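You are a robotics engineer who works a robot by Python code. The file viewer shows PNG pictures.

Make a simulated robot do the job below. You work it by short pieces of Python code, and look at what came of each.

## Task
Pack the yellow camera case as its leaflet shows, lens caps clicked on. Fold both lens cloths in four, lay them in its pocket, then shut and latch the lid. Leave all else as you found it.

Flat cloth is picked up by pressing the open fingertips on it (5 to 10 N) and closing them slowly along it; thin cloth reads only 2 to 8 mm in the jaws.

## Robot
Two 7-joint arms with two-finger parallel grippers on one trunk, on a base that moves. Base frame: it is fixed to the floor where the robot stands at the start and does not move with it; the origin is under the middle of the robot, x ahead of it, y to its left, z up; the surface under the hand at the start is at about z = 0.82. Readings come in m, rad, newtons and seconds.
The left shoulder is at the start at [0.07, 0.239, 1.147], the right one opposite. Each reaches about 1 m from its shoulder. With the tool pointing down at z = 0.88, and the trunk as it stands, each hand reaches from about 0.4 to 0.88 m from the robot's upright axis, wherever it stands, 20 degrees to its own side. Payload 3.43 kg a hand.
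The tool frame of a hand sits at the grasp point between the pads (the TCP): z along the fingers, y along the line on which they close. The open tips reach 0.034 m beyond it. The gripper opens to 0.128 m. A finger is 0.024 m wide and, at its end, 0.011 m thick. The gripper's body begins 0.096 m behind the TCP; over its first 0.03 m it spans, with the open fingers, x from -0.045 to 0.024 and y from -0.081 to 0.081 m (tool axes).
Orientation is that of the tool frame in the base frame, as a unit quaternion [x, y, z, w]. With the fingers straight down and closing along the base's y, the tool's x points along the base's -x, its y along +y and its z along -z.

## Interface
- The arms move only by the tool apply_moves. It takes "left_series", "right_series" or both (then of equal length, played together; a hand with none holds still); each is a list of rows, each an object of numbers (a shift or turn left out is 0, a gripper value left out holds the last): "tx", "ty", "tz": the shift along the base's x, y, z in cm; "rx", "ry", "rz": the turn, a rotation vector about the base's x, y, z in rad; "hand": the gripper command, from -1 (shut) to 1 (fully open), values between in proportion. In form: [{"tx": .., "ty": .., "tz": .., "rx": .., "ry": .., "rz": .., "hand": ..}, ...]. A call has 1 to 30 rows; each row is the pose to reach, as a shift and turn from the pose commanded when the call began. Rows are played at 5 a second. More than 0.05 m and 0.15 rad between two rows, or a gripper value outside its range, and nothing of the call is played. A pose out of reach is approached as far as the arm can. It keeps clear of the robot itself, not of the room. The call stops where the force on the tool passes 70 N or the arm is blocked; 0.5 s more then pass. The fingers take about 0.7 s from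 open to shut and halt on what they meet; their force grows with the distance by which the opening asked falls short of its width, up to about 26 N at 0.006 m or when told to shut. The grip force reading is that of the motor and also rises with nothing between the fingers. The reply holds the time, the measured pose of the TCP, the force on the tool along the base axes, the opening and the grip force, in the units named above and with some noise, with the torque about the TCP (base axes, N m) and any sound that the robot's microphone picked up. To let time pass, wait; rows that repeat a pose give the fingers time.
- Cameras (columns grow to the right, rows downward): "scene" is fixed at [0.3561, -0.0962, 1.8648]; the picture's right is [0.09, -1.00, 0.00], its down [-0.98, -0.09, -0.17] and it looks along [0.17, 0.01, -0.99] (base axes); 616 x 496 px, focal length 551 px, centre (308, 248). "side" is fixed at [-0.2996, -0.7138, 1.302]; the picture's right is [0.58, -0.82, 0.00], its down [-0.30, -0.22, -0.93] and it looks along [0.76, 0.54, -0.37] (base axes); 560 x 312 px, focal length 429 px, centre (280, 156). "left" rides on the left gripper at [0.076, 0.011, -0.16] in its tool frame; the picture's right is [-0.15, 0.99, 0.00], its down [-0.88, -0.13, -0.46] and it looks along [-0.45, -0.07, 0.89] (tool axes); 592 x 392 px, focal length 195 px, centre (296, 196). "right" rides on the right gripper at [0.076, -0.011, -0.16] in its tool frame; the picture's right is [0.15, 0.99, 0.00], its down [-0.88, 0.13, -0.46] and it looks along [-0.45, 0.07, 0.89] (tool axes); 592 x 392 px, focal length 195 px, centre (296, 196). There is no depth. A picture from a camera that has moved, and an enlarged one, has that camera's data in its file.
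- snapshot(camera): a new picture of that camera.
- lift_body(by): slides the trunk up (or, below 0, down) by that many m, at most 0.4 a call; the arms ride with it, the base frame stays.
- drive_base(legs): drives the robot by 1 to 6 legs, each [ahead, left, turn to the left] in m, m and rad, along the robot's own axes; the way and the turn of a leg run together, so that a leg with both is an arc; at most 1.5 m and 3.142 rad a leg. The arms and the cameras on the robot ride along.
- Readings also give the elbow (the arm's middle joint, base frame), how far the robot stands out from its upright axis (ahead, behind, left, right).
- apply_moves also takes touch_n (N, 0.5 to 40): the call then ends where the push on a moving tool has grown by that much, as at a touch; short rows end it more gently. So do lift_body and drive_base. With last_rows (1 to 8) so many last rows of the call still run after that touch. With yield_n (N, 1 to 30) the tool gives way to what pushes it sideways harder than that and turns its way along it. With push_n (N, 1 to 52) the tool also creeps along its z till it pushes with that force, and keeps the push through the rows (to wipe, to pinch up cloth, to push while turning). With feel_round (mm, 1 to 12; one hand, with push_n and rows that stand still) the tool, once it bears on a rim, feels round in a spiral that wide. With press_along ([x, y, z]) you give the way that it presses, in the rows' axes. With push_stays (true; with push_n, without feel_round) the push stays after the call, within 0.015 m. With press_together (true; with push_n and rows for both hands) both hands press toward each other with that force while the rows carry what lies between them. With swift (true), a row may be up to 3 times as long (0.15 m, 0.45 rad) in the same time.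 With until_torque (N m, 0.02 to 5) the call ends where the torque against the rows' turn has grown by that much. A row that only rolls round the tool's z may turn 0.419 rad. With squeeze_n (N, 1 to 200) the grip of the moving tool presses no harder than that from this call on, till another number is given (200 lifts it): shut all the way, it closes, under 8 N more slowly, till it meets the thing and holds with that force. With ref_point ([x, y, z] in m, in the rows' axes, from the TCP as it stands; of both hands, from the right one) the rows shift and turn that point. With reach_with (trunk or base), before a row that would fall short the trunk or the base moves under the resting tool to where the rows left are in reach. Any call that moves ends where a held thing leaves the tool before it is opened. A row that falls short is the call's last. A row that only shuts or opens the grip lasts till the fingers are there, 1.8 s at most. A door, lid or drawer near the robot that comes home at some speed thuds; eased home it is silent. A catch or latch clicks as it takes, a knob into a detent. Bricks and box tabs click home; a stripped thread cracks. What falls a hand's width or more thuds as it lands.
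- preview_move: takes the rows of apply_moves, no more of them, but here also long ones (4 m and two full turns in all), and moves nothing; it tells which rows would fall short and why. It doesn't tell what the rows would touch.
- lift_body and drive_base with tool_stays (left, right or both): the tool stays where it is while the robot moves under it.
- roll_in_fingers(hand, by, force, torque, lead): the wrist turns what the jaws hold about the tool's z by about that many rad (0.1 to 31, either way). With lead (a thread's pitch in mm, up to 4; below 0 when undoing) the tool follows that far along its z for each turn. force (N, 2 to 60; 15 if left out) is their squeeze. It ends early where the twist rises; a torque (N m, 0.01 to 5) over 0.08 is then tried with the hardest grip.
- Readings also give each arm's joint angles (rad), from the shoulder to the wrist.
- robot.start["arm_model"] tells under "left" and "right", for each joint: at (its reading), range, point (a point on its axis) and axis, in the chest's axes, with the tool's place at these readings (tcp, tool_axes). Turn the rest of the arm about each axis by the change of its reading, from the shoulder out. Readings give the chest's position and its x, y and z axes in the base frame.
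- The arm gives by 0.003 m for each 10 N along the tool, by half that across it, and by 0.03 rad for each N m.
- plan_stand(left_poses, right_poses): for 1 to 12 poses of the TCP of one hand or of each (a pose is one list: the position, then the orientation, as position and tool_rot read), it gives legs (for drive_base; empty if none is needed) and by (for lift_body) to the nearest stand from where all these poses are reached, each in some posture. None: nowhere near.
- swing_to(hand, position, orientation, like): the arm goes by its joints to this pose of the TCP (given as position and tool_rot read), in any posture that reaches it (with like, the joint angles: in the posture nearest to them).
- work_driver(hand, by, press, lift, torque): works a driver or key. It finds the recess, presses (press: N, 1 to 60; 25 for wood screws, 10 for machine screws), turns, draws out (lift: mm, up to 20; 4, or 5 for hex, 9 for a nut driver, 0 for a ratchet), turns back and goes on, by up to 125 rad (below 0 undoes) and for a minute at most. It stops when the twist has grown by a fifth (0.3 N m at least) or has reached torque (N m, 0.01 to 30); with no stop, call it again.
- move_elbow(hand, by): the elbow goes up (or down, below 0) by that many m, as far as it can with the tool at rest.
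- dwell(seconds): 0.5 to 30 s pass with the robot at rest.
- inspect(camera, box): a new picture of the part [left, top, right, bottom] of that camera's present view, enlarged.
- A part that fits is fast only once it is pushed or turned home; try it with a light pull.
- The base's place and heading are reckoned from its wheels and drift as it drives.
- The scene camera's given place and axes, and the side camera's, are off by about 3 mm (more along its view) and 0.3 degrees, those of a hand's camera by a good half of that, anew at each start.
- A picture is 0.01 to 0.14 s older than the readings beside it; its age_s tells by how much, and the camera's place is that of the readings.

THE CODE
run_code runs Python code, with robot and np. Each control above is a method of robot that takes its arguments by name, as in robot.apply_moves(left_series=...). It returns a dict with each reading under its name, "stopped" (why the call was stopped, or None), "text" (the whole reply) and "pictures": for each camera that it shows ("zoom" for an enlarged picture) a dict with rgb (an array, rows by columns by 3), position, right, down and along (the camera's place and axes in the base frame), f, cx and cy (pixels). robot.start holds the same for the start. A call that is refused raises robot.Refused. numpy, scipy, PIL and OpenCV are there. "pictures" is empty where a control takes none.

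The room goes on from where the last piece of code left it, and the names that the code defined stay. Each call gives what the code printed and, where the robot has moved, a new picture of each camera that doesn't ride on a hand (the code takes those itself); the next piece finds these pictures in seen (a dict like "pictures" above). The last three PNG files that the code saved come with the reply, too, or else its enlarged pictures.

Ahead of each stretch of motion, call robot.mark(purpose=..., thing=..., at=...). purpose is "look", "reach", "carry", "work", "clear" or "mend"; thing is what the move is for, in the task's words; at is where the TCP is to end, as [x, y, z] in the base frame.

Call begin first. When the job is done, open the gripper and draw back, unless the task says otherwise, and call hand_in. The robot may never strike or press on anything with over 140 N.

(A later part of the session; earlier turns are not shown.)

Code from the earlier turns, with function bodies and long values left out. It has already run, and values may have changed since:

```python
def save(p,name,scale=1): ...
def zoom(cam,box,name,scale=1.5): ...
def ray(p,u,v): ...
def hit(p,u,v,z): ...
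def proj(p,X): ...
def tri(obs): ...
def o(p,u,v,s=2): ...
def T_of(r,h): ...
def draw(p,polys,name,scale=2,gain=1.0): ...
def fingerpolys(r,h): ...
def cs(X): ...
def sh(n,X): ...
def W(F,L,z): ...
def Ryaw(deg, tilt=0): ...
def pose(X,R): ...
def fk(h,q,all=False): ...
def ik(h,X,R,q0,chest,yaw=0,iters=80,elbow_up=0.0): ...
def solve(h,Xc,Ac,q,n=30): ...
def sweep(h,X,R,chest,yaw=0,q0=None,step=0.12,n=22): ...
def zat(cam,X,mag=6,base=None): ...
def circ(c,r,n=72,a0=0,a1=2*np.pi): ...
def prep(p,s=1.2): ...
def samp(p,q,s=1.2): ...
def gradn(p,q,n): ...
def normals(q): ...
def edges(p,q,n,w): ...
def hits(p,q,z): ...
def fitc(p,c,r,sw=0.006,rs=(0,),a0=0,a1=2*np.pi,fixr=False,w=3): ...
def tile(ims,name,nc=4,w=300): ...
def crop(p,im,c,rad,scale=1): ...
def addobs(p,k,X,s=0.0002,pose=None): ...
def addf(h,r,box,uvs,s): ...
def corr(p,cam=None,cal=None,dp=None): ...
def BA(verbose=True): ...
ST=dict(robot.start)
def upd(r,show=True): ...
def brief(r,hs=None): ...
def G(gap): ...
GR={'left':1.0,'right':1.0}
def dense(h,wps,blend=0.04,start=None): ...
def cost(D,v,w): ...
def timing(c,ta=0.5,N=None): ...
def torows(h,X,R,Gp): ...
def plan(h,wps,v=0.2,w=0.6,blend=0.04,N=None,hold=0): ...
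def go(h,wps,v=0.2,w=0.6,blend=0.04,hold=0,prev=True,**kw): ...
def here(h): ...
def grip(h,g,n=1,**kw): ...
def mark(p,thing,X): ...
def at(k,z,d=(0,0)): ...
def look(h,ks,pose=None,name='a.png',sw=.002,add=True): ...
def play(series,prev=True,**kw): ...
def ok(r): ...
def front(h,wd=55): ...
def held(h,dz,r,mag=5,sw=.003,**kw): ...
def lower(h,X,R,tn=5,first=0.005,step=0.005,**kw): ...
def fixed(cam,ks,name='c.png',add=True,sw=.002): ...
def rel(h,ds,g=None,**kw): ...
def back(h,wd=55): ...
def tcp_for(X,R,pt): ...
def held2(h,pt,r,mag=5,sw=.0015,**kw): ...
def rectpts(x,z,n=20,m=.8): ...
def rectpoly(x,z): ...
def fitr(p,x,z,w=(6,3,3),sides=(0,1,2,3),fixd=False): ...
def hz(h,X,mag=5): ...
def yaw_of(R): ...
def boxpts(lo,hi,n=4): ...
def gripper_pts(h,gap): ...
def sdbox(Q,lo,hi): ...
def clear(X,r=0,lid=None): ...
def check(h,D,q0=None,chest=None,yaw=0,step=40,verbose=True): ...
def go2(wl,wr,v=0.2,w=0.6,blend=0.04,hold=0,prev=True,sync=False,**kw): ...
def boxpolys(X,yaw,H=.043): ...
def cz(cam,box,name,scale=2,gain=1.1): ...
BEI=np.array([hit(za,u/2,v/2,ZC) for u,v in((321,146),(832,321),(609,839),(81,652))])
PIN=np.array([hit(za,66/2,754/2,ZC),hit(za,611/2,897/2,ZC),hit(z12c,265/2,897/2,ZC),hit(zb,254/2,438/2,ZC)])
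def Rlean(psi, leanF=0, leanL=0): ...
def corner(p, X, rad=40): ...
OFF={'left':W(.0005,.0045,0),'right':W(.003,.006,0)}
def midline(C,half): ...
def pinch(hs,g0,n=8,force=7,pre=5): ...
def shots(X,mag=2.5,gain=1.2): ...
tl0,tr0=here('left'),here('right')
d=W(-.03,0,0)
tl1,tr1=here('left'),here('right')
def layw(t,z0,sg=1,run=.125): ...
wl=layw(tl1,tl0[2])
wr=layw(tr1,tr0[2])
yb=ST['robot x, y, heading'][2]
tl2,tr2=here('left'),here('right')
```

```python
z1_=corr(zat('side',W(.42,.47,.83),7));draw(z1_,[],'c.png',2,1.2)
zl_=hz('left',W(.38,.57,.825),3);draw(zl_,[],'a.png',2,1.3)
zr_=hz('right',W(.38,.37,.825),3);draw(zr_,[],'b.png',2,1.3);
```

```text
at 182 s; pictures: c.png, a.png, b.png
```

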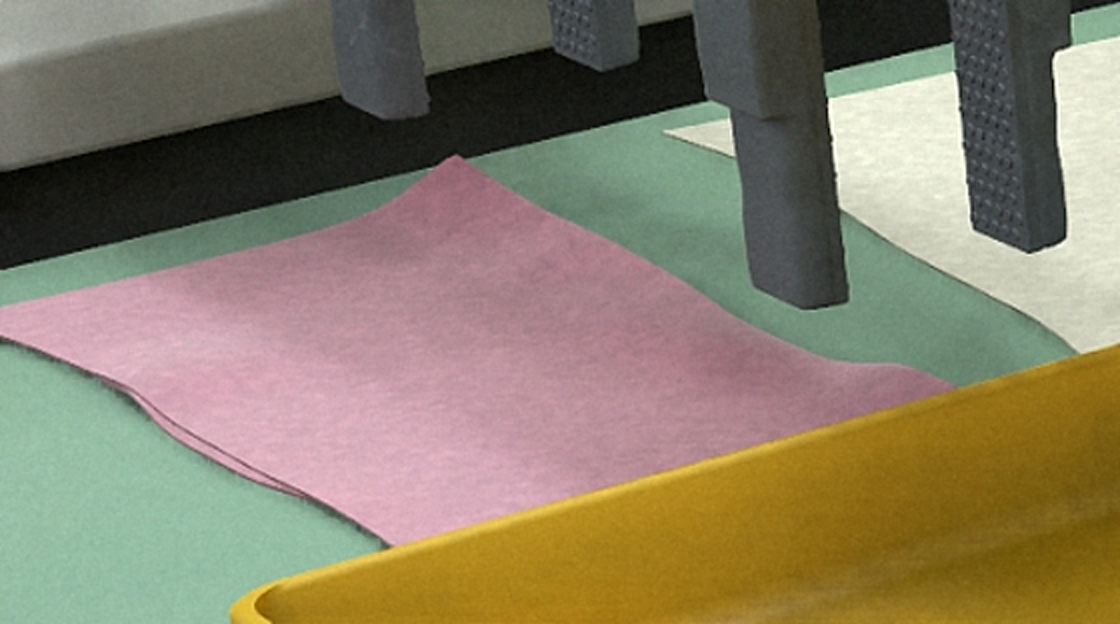

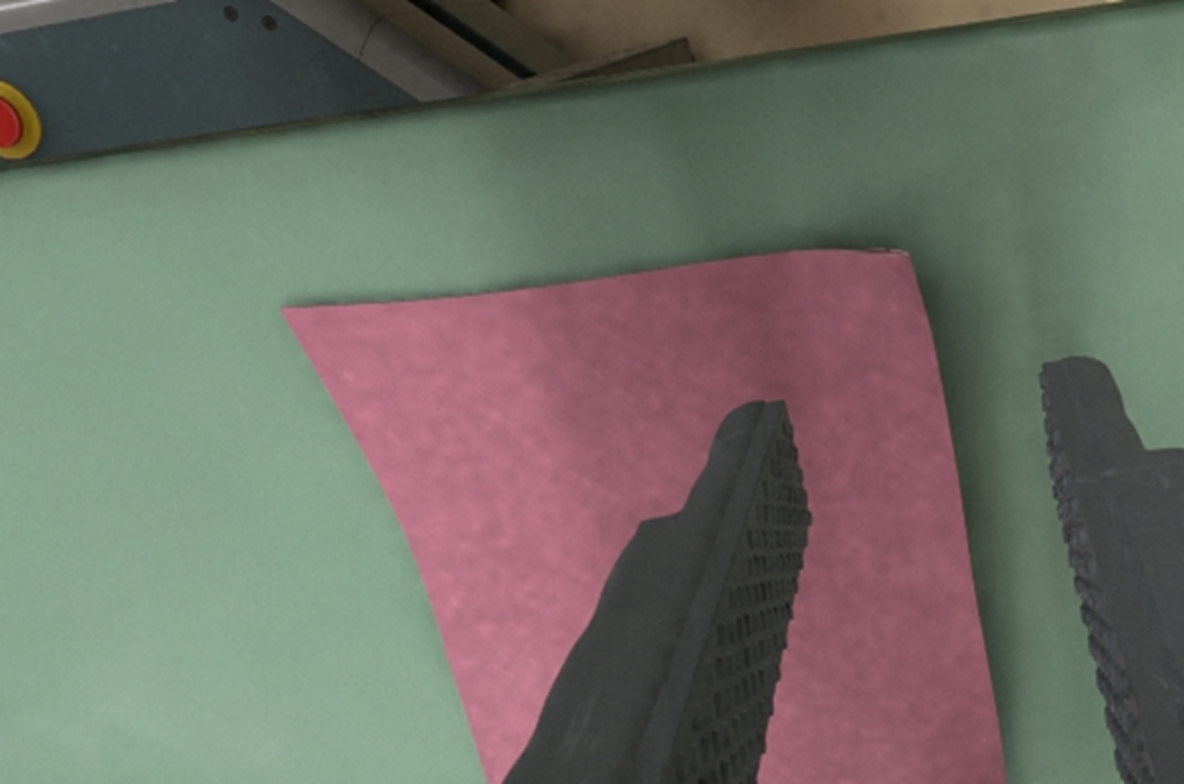

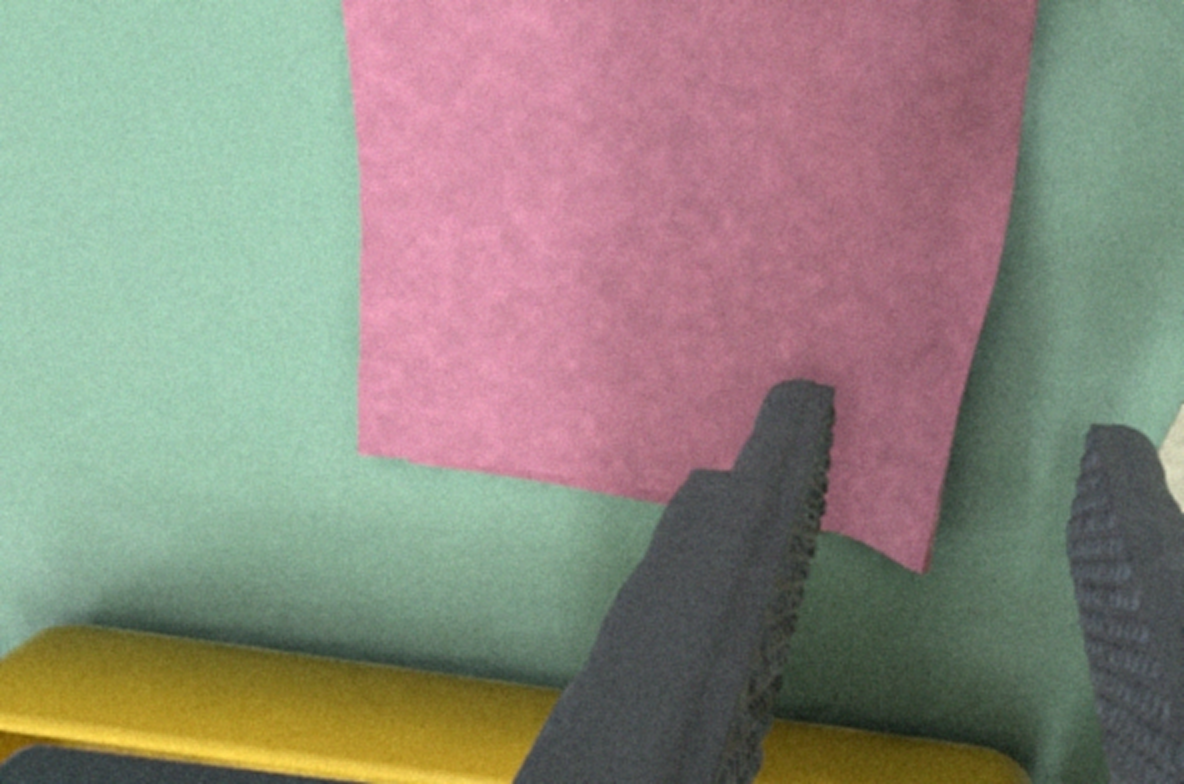

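```python
def wcam(z,h):
    q=dict(z);q['position']=np.array(z['position'])-OFF[h];return q
A,e=tri([o(wcam(zl_,'left'),908,252),o(z1_,457,155)]);sh('left crease',A);print(e)
B=hit(wcam(zl_,'left'),281/2,307/2,.824);sh('left free',B)
C_=hit(wcam(zr_,'right'),359/2,455/2,.824);sh('right free',C_)
for z in(.825,.835,.84):sh('right crease',hit(wcam(zr_,'right'),925/2,573/2,z))
sh('crease mid',hit(wcam(zr_,'right'),1037/2,0,.83));sh('free mid',hit(wcam(zr_,'right'),342/2,0,.824))
sh('side crease mid',hit(z1_,700/2,295/2,.83));sh('side free mid',hit(z1_,180/2,440/2,.823))
```

```text
left crease [0.546  0.4957 0.8336] case axes [0.4465 0.5869 0.8336]
[0.4, 0.4]
left free [0.4257 0.5213 0.824 ] case axes [0.3235 0.5901 0.824 ]
right free [0.3857 0.2763 0.824 ] case axes [0.3289 0.3419 0.824 ]
right crease [0.5031 0.2469 0.825 ] case axes [0.4497 0.3344 0.825 ]
right crease [0.5035 0.2519 0.835 ] case axes [0.4492 0.3395 0.835 ]
right crease [0.5038 0.2544 0.84  ] case axes [0.449 0.342 0.84 ]
crease mid [0.5261 0.3584 0.83  ] case axes [0.452  0.4483 0.83  ]
free mid [0.4045 0.3609 0.824 ] case axes [0.332  0.4286 0.824 ]
side crease mid [0.5204 0.3749 0.83  ] case axes [0.4434 0.4635 0.83  ]
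side free mid [0.4058 0.4099 0.823 ] case axes [0.3243 0.4769 0.823 ]
at 182 s; pictures: none, as the robot has not moved
```

```python
bl_,br_,psib=midline(BEI,.094);print(cs(bl_),cs(br_),psib)
Xp=W(.390,.465,.863)+OFF['right'];R2=Ryaw(-9.5)
Xlh=bl_+OFF['left'];Xlh[2]=.90
wl=[(Xlh,Ryaw(psib),G(.044))];wr=[(Xp+[0,0,.03],R2,G(.05),.02),(Xp,R2)]
check('right',dense('right',wr),yaw=yb);check('left',dense('left',wl),yaw=yb)
mark('reach','pink lens cloth',Xp)
ok(go2(wl,wr,v=.15))
ACTIVE=['right']
def pinch(hs,g0,n=6,force=7,pre=5):
    gs=[G(g0)]*pre+[G(g) for g in np.linspace(g0,.012,n)[1:]]+[-1.0]
    r=upd(robot.apply_moves(**{h+'_series':[dict(hand=float(g)) for g in gs] for h in hs},push_n=force))
    for h in hs: GR[h]=-1.0
    return r
mark('work','pink lens cloth',Xp-[0,0,.005])
r=pinch(['right'],.05,force=8,pre=6)
def shots2(X,mag=4):
    z=corr(zat('side',X,mag));draw(z,[],'c.png',2,1.2)
    z=robot.inspect(camera='right',box=[116,20,476,258])['pictures']['zoom'];draw(z,[],'b.png',2,1.2)
    z=corr(zat('scene',X,3));draw(z,[],'a.png',1.5,1.2)
shots2(W(.39,.465,.84))
```

```text
[0.6315 0.561  0.8215] [0.6179 0.3735 0.8215] -104.66141583459485
right {'hand-lid': (0.05, 0.0), 'arm-lid': (0.054, 0.0)} q end [ 1.08  0.18 -1.88  1.68 -2.12  1.27 -1.47] elbow [0.42 0.08 1.22] margin [1.85 0.58 0.68 0.76 0.69 0.56 1.53]
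left {} q end [ 1.07  0.3  -1.46  1.1   1.16 -1.33 -0.85] elbow [0.52 0.69 1.23] margin [1.9  0.7  1.05 0.72 1.7  0.58 2.15]
t=186.1 stop=None | l [0.725  0.4404 0.8994] F[0.  0.1 0.3] gap 0.0430 g 0 q[ 1.07  0.3  -1.45  1.12  1.15 -1.34 -0.84] el[0.52 0.69 1.23] | r [0.4718 0.3914 0.8628] F[ 0.5 -0.2  0.5] gap 0.0490 g 0 q[ 1.08  0.18 -1.88  1.69 -2.13  1.27 -1.46] el[0.42 0.08 1.22]
   > left joints allow a turn about the tool's z of: [2.094, -4.538]
   > right joints allow a turn about the tool's z of: [5.236, -1.745]
   > stops so far: 1
t=194.4 stop=None | r [0.4722 0.3918 0.8567] F[ 0.8 -0.1  7.6] gap 0.0021 g 6 q[ 1.07  0.18 -1.89  1.68 -2.14  1.26 -1.46] el[0.42 0.08 1.21]
   > left_mean force: [0.15, 0.11, 0.24]
   > right_mean force: [0.54, 0.0, 7.24]
   > right joints allow a turn about the tool's z of: [5.236, -1.745]
   > stops so far: 1
at 194 s; pictures: scene, side, c.png, b.png, a.png
```

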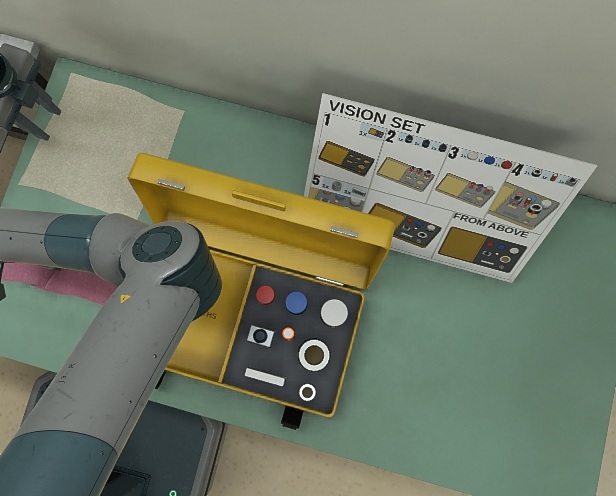

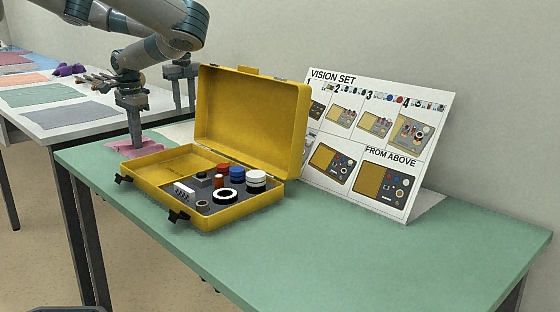

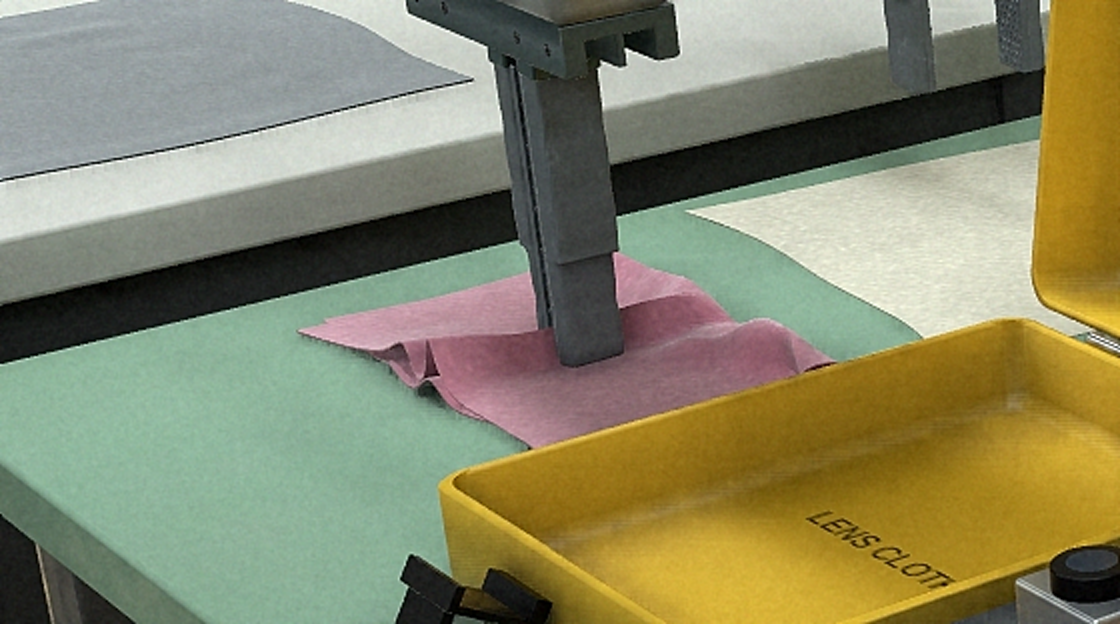

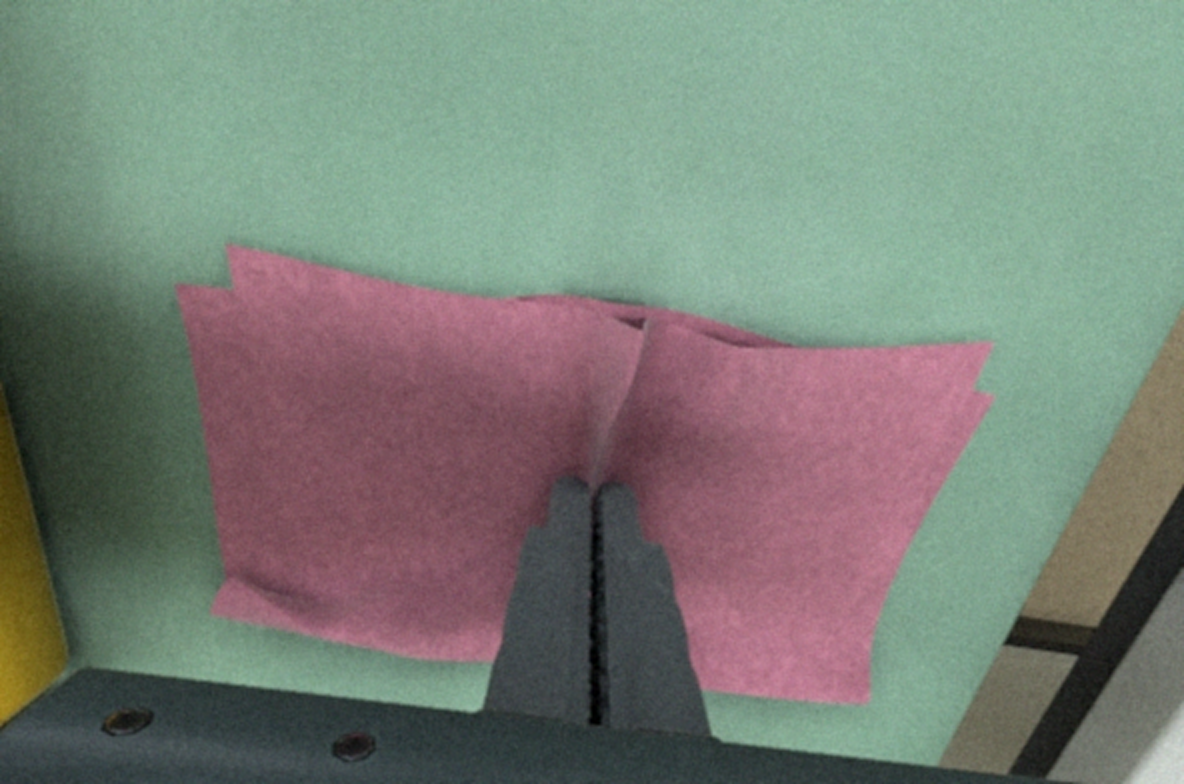

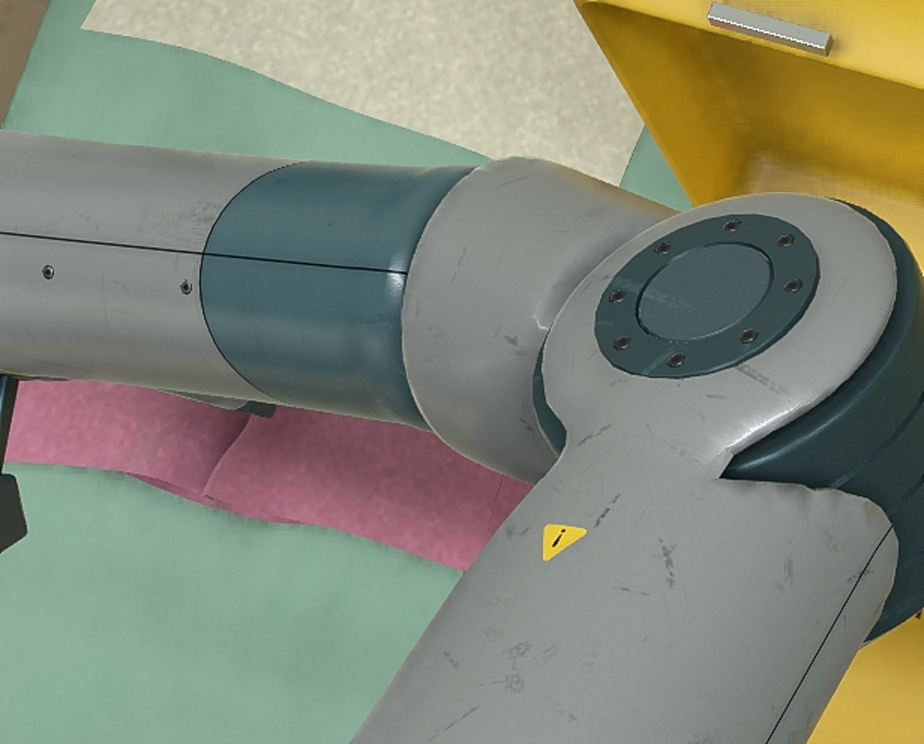

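```python
r=upd(robot.apply_moves(right_series=[dict(tz=.2,hand=-1.),dict(tz=.3,hand=-1.),dict(tz=.3,hand=-1.)]))
tr0=here('right')
ok(go('right',[(tr0+[0,0,.025],)],v=.06))
z=corr(zat('side',W(.39,.465,.84),6));draw(z,[],'c.png',2,1.2)
z=robot.inspect(camera='right',box=[176,50,416,208])['pictures']['zoom'];draw(z,[],'b.png',2,1.3)
z=hz('left',W(.39,.465,.84),3);draw(z,[],'a.png',2,1.3);
```

```text
t=195.1 stop=None | r [0.4721 0.3915 0.8568] F[1.1 0.8 3.1] gap 0.0021 g 7 q[ 1.07  0.18 -1.89  1.68 -2.14  1.26 -1.46] el[0.42 0.08 1.21]
   > right joints allow a turn about the tool's z of: [5.236, -1.745]
   > stops so far: 1
t=196.5 stop=None | r [0.4719 0.3914 0.8811] F[ 0.  -0.1  0.4] gap 0.0021 g 7 q[ 1.1   0.19 -1.87  1.73 -2.11  1.3  -1.44] el[0.43 0.07 1.23]
   > right joints allow a turn about the tool's z of: [5.236, -1.745]
   > stops so far: 1
at 197 s; pictures: scene, side, c.png, b.png, a.png
```

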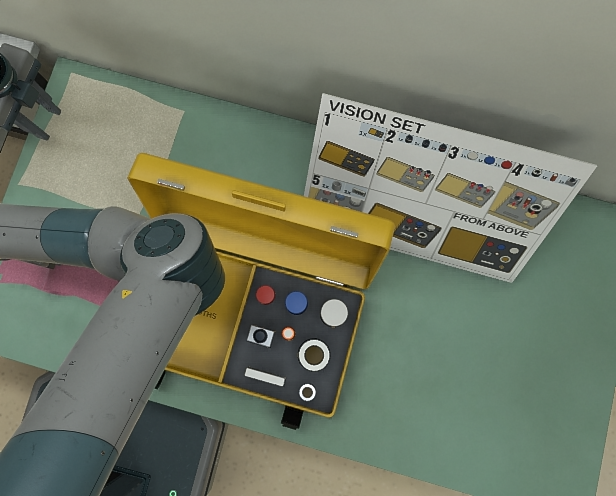

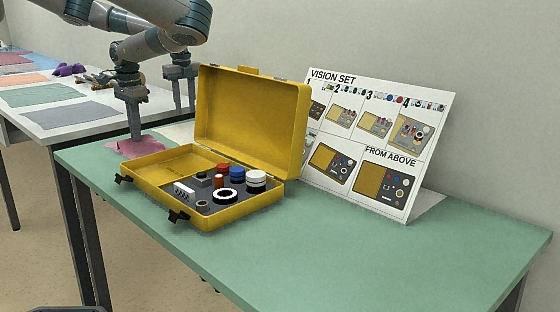

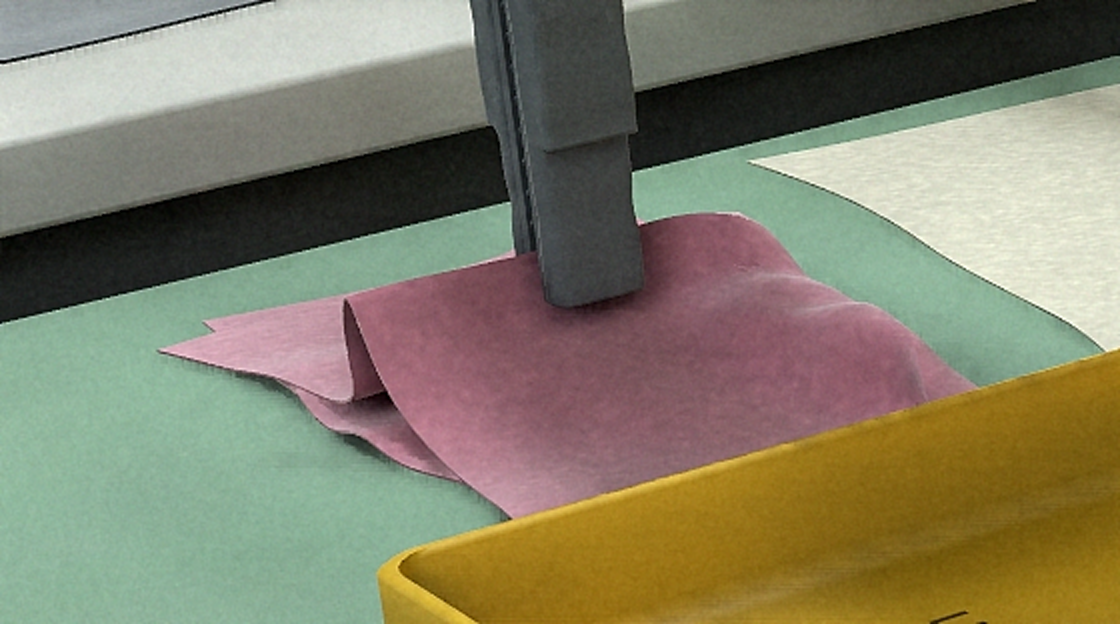

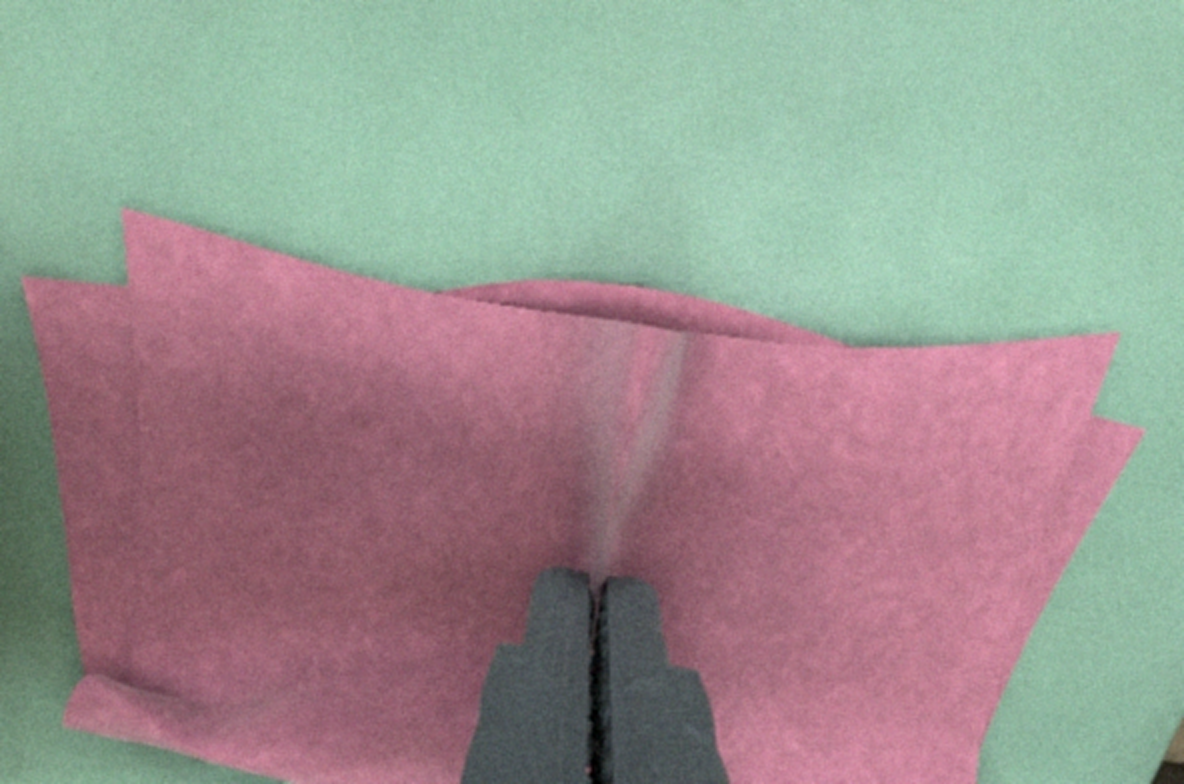

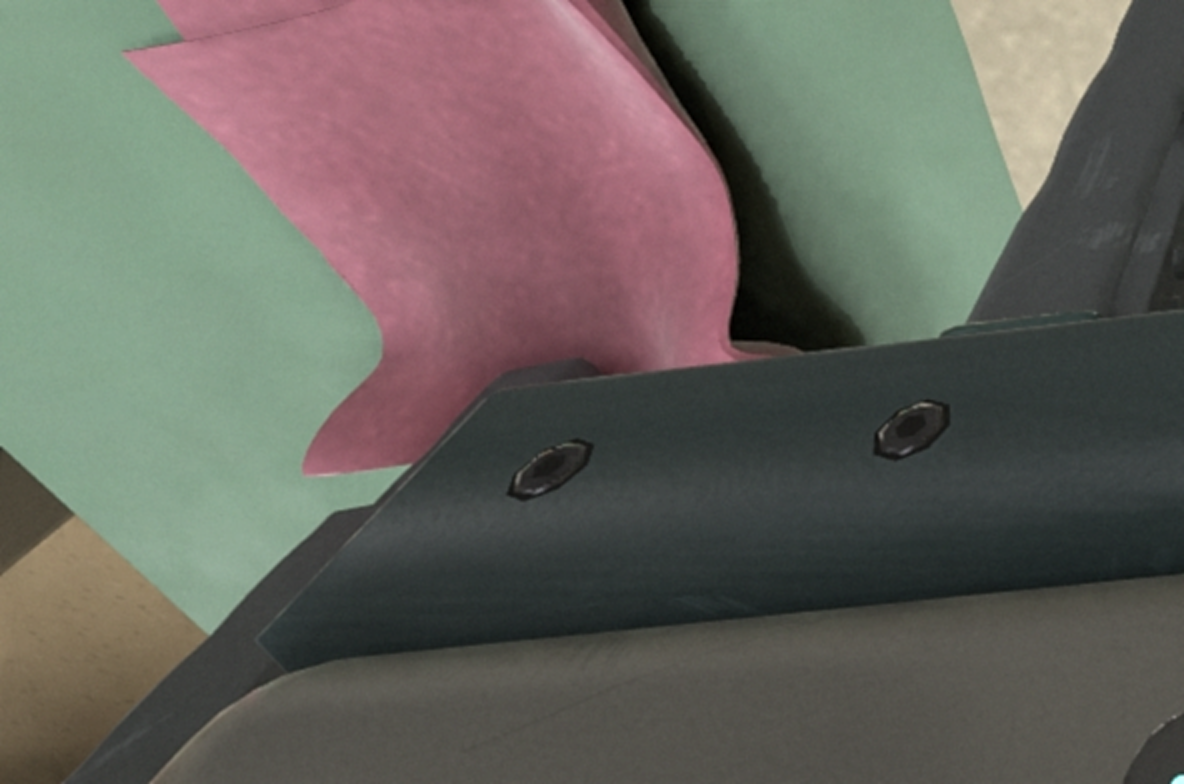

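```python
mark('mend','pink lens cloth',tr0)
ok(go('right',[(tr0+[0,0,.0005],)],v=.06))
gs=[-1.]*2+[G(g) for g in(.014,.028,.042,.054)]
r=upd(robot.apply_moves(right_series=[dict(hand=float(g)) for g in gs],push_n=5));GR['right']=gs[-1]
t=here('right')
ok(go('right',[(t+[0,0,.022],)],v=.06))
z=corr(zat('side',W(.39,.465,.84),5));draw(z,[],'c.png',2,1.2)
zr_=robot.inspect(camera='right',box=[146,40,446,238])['pictures']['zoom'];zr_['cam']='right';zr_=wcam(corr(zr_),'right');draw(zr_,[],'b.png',2,1.3)
zl_=wcam(hz('left',W(.39,.52,.84),3),'left');draw(zl_,[],'a.png',2,1.3);
```

```text
t=197.8 stop=None | r [0.4722 0.3918 0.8578] F[-0.1  0.7 -0.2] gap 0.0021 g 7 q[ 1.07  0.18 -1.88  1.68 -2.13  1.26 -1.46] el[0.42 0.08 1.21]
   > right joints allow a turn about the tool's z of: [5.236, -1.745]
   > stops so far: 1
t=199.4 stop=None | r [0.4722 0.3916 0.8568] F[0.  1.  5.4] gap 0.0536 g 0 q[ 1.07  0.18 -1.89  1.68 -2.13  1.26 -1.46] el[0.42 0.08 1.21]
   > left_mean force: [0.18, 0.13, 0.17]
   > right_mean force: [-0.27, 0.72, 3.6]
   > right joints allow a turn about the tool's z of: [5.236, -1.745]
   > stops so far: 1
t=200.5 stop=None | r [0.4718 0.3916 0.8766] F[0.7 0.5 0.7] gap 0.0541 g 0 q[ 1.1   0.19 -1.87  1.72 -2.11  1.29 -1.44] el[0.43 0.07 1.22]
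   > right joints allow a turn about the tool's z of: [5.236, -1.745]
   > stops so far: 1
at 201 s; pictures: scene, side, c.png, b.png, a.png
```

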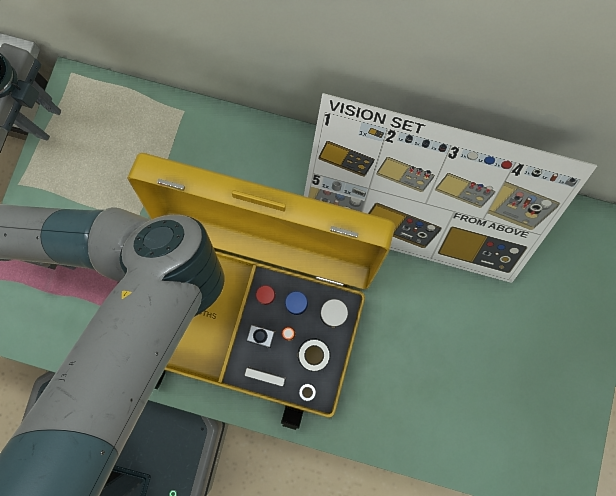

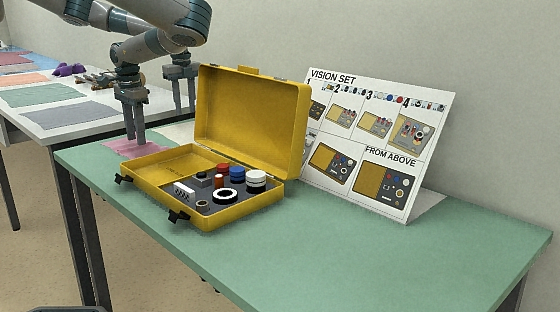

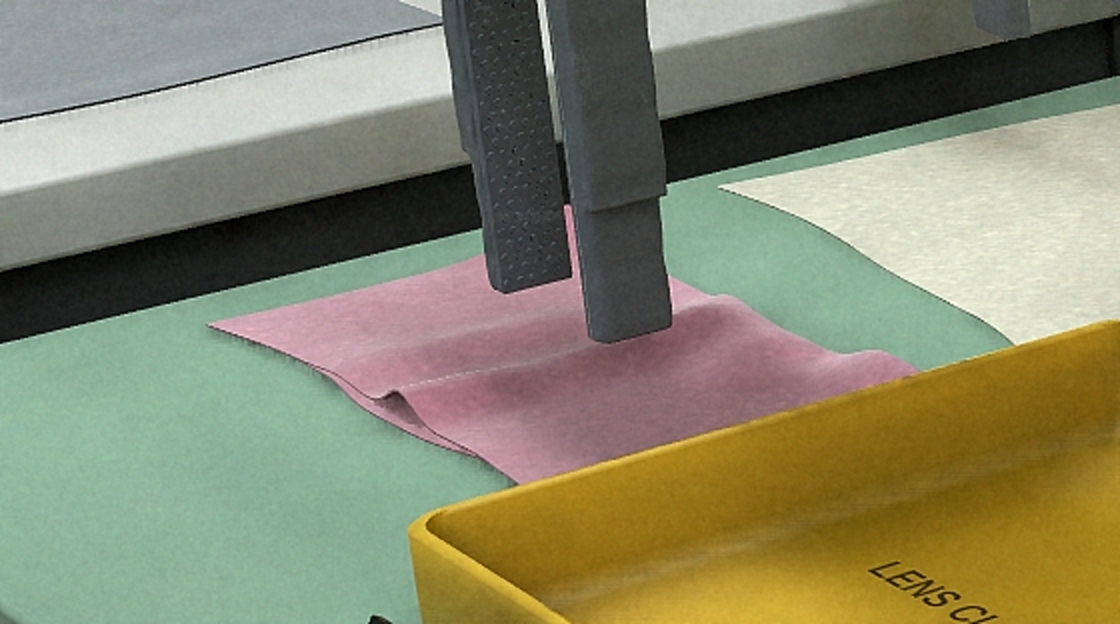

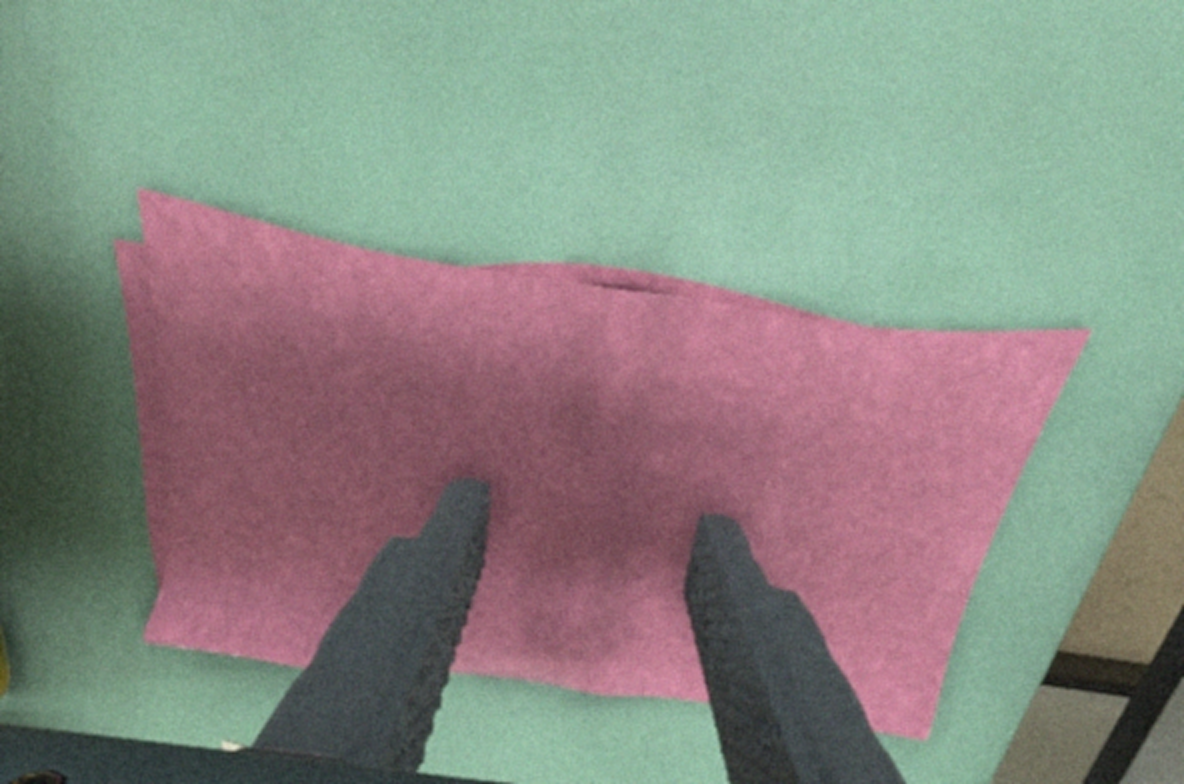

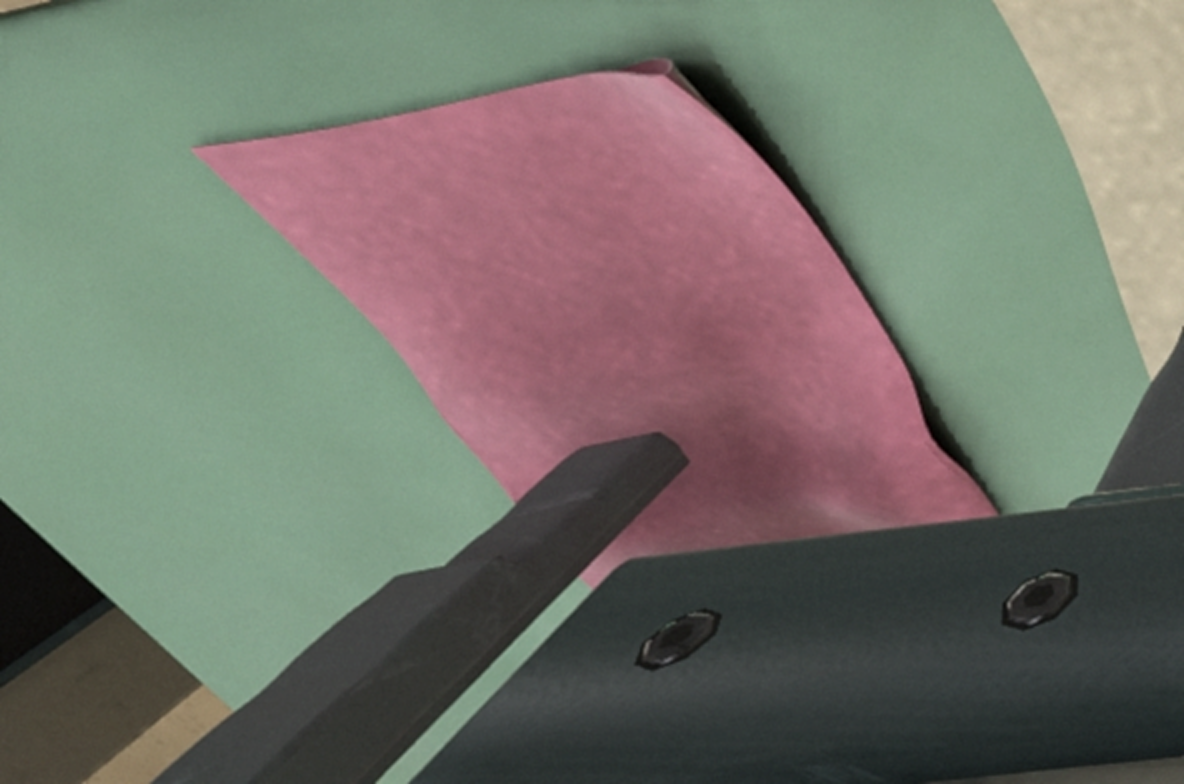

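```python
for nm,(u,v,z) in dict(topR=(139,188,.825),botR=(116,240,.823),L=(1090,330,.824),creR=(146,641,.835),creL=(930,740,.835),creM=(590,693,.833),creM2=(470,672,.83),freeM=(600,265,.823)).items(): sh(nm,hit(zr_,u/2,v/2,z))
A,e=tri([o(zr_,930,740),o(zl_,668,64)]);sh('left crease',A);print(e)
A,e=tri([o(zr_,1090,330),o(zl_,192,148)]);sh('left free',A);print(e)
```

```text
topR [0.3823 0.2801 0.825 ] case axes [0.3248 0.3451 0.825 ]
botR [0.3933 0.2701 0.823 ] case axes [0.3375 0.3373 0.823 ]
L [0.4195 0.5176 0.824 ] case axes [0.3182 0.5854 0.824 ]
creR [0.5    0.2533 0.835 ] case axes [0.4455 0.3402 0.835 ]
creL [0.5414 0.4934 0.835 ] case axes [0.4424 0.5838 0.835 ]
creM [0.5225 0.3851 0.833 ] case axes [0.4436 0.4739 0.833 ]
creM2 [0.5159 0.3478 0.83  ] case axes [0.4438 0.436  0.83  ]
freeM [0.4015 0.3903 0.823 ] case axes [0.3236 0.457  0.823 ]
left crease [0.5438 0.494  0.8319] case axes [0.4447 0.5848 0.8319]
[1.0, 1.0]
left free [0.42   0.5188 0.8212] case axes [0.3185 0.5866 0.8212]
[0.5, 0.5]
at 201 s; pictures: none, as the robot has not moved
```

```python
Xp=W(.431,.463,.864)+OFF['right'];R2=Ryaw(-10.0)
wr=[(Xp+[0,0,.013],R2,G(.08),.012),(Xp,R2)]
check('right',dense('right',wr),yaw=yb)
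mark('mend','pink lens cloth',Xp)
ok(go('right',wr,v=.1))
mark('work','pink lens cloth',Xp-[0,0,.005])
r=pinch(['right'],.08,n=7,force=5,pre=5)
z=corr(zat('side',W(.39,.465,.84),6));draw(z,[],'c.png',2,1.2)
z=robot.inspect(camera='right',box=[146,10,446,208])['pictures']['zoom'];draw(z,[],'b.png',2,1.3)
z=hz('left',W(.39,.5,.84),3);draw(z,[],'a.png',2,1.3);
```

```text
right {} q end [ 1.1   0.18 -1.86  1.58 -2.06  1.23 -1.57] elbow [0.43 0.08 1.23] margin [1.86 0.58 0.69 0.8  0.76 0.73 1.43]
t=202.2 stop=None | r [0.5124 0.3823 0.8648] F[0.  0.4 0.4] gap 0.0791 g 0 q[ 1.1   0.18 -1.86  1.59 -2.07  1.24 -1.55] el[0.43 0.08 1.23]
   > right joints allow a turn about the tool's z of: [5.236, -1.571]
   > stops so far: 1
t=206.5 stop=None | r [0.5129 0.3829 0.8569] F[-0.4  0.6  5.3] gap 0.0028 g 26 q[ 1.1   0.17 -1.86  1.57 -2.07  1.23 -1.57] el[0.43 0.08 1.22]
   > left_mean force: [0.06, 0.04, 0.17]
   > right_mean force: [-0.22, 0.2, 3.65]
   > right joints allow a turn about the tool's z of: [5.236, -1.571]
   > stops so far: 1
at 207 s; pictures: scene, side, c.png, b.png, a.png
```

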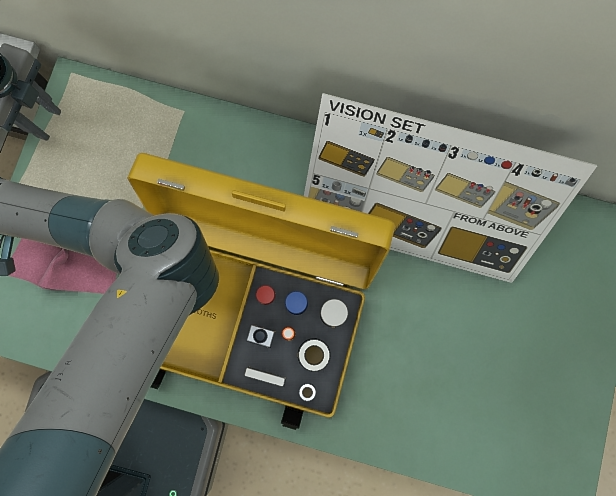

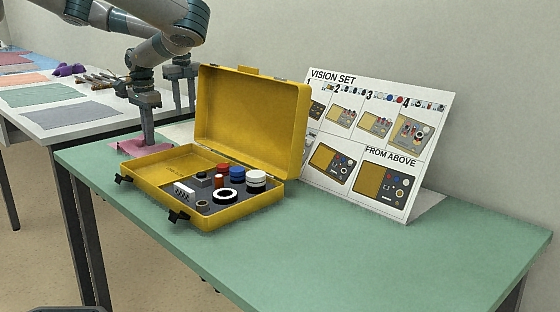

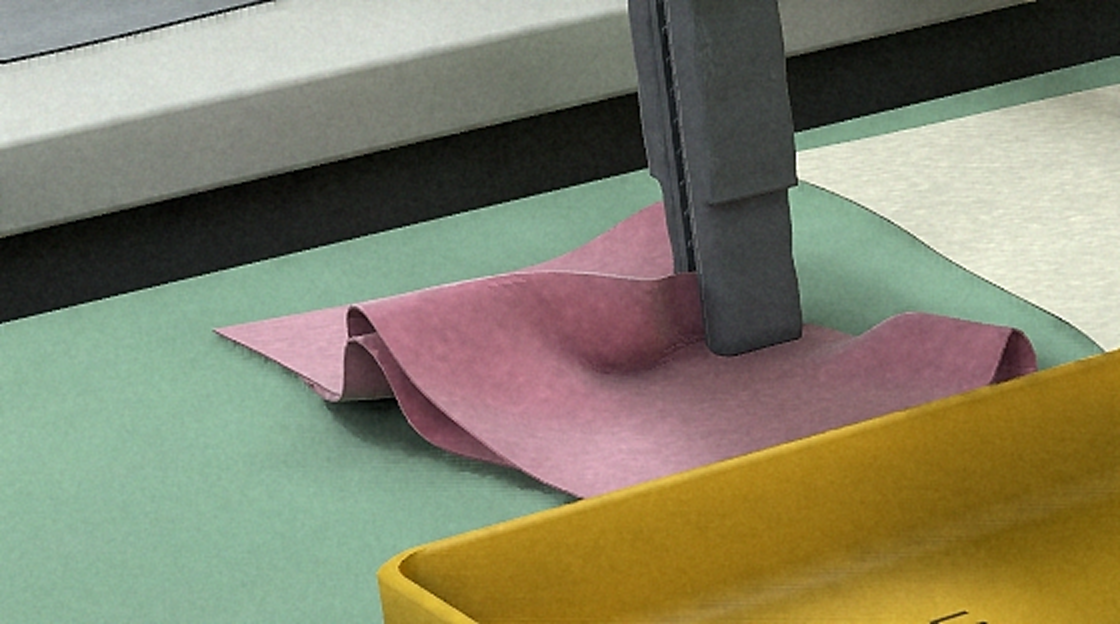

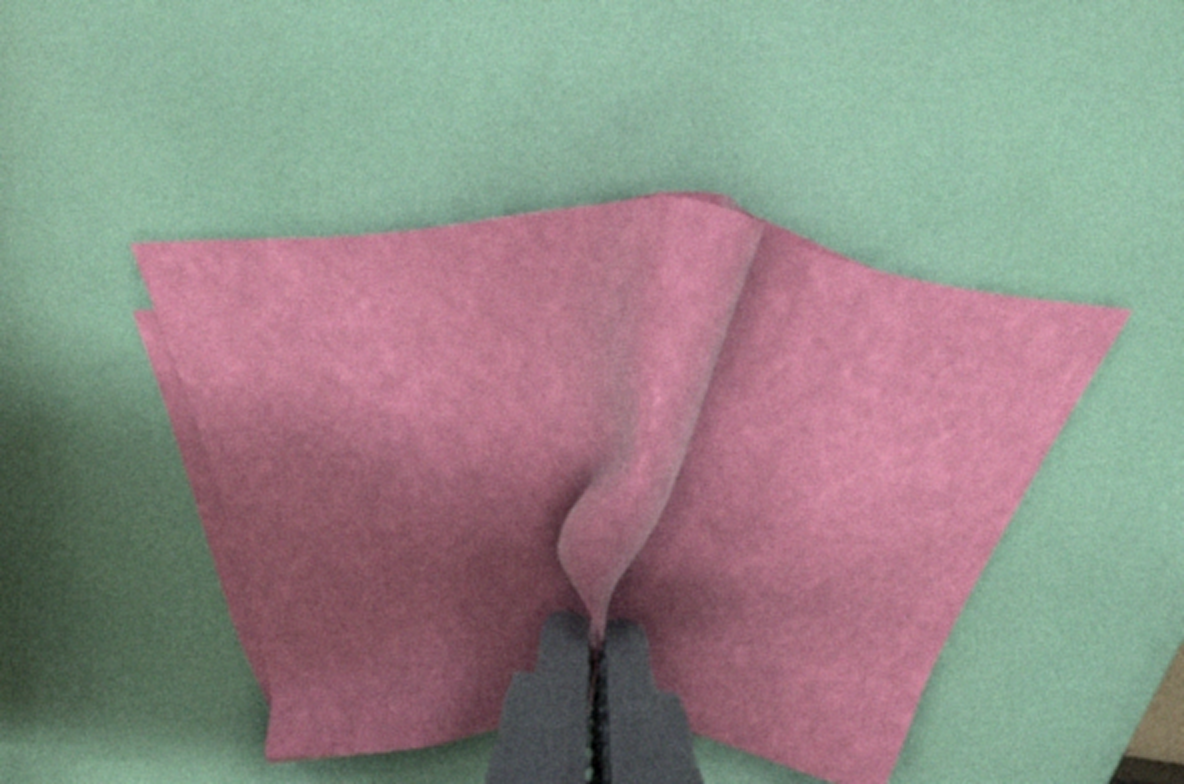

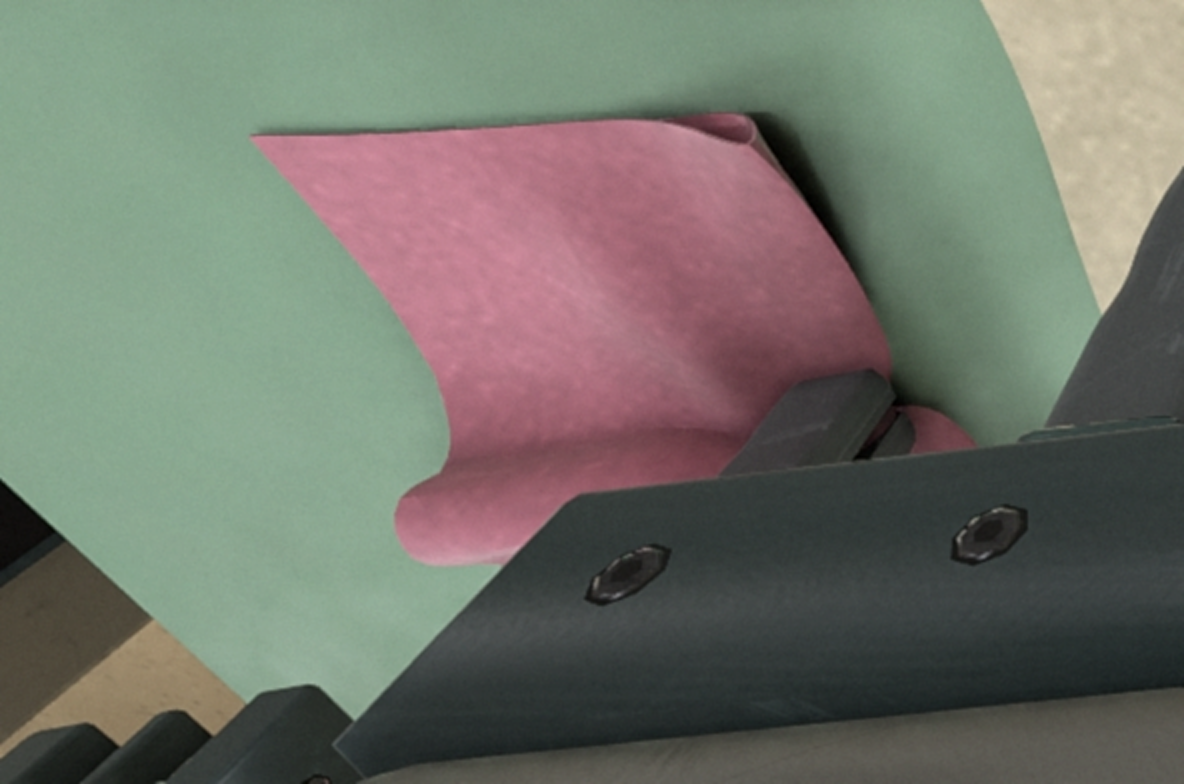

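```python
tr0=here('right')
ok(go('right',[(tr0+[0,0,.062],)],v=.08))
z=corr(zat('side',W(.39,.465,.87),5));draw(z,[],'c.png',2,1.2)
z=robot.inspect(camera='right',box=[146,10,446,208])['pictures']['zoom'];draw(z,[],'b.png',2,1.3)
z=hz('left',W(.39,.5,.84),3);draw(z,[],'a.png',2,1.3);
```

```text
t=208.3 stop=None | r [0.5128 0.3821 0.917 ] F[-0.2  0.   0.6] gap 0.0028 g 26 q[ 1.18  0.2  -1.83  1.7  -2.01  1.31 -1.52] el[0.44 0.07 1.26]
   > right joints allow a turn about the tool's z of: [5.236, -1.571]
   > stops so far: 1
at 208 s; pictures: scene, side, c.png, b.png, a.png
```

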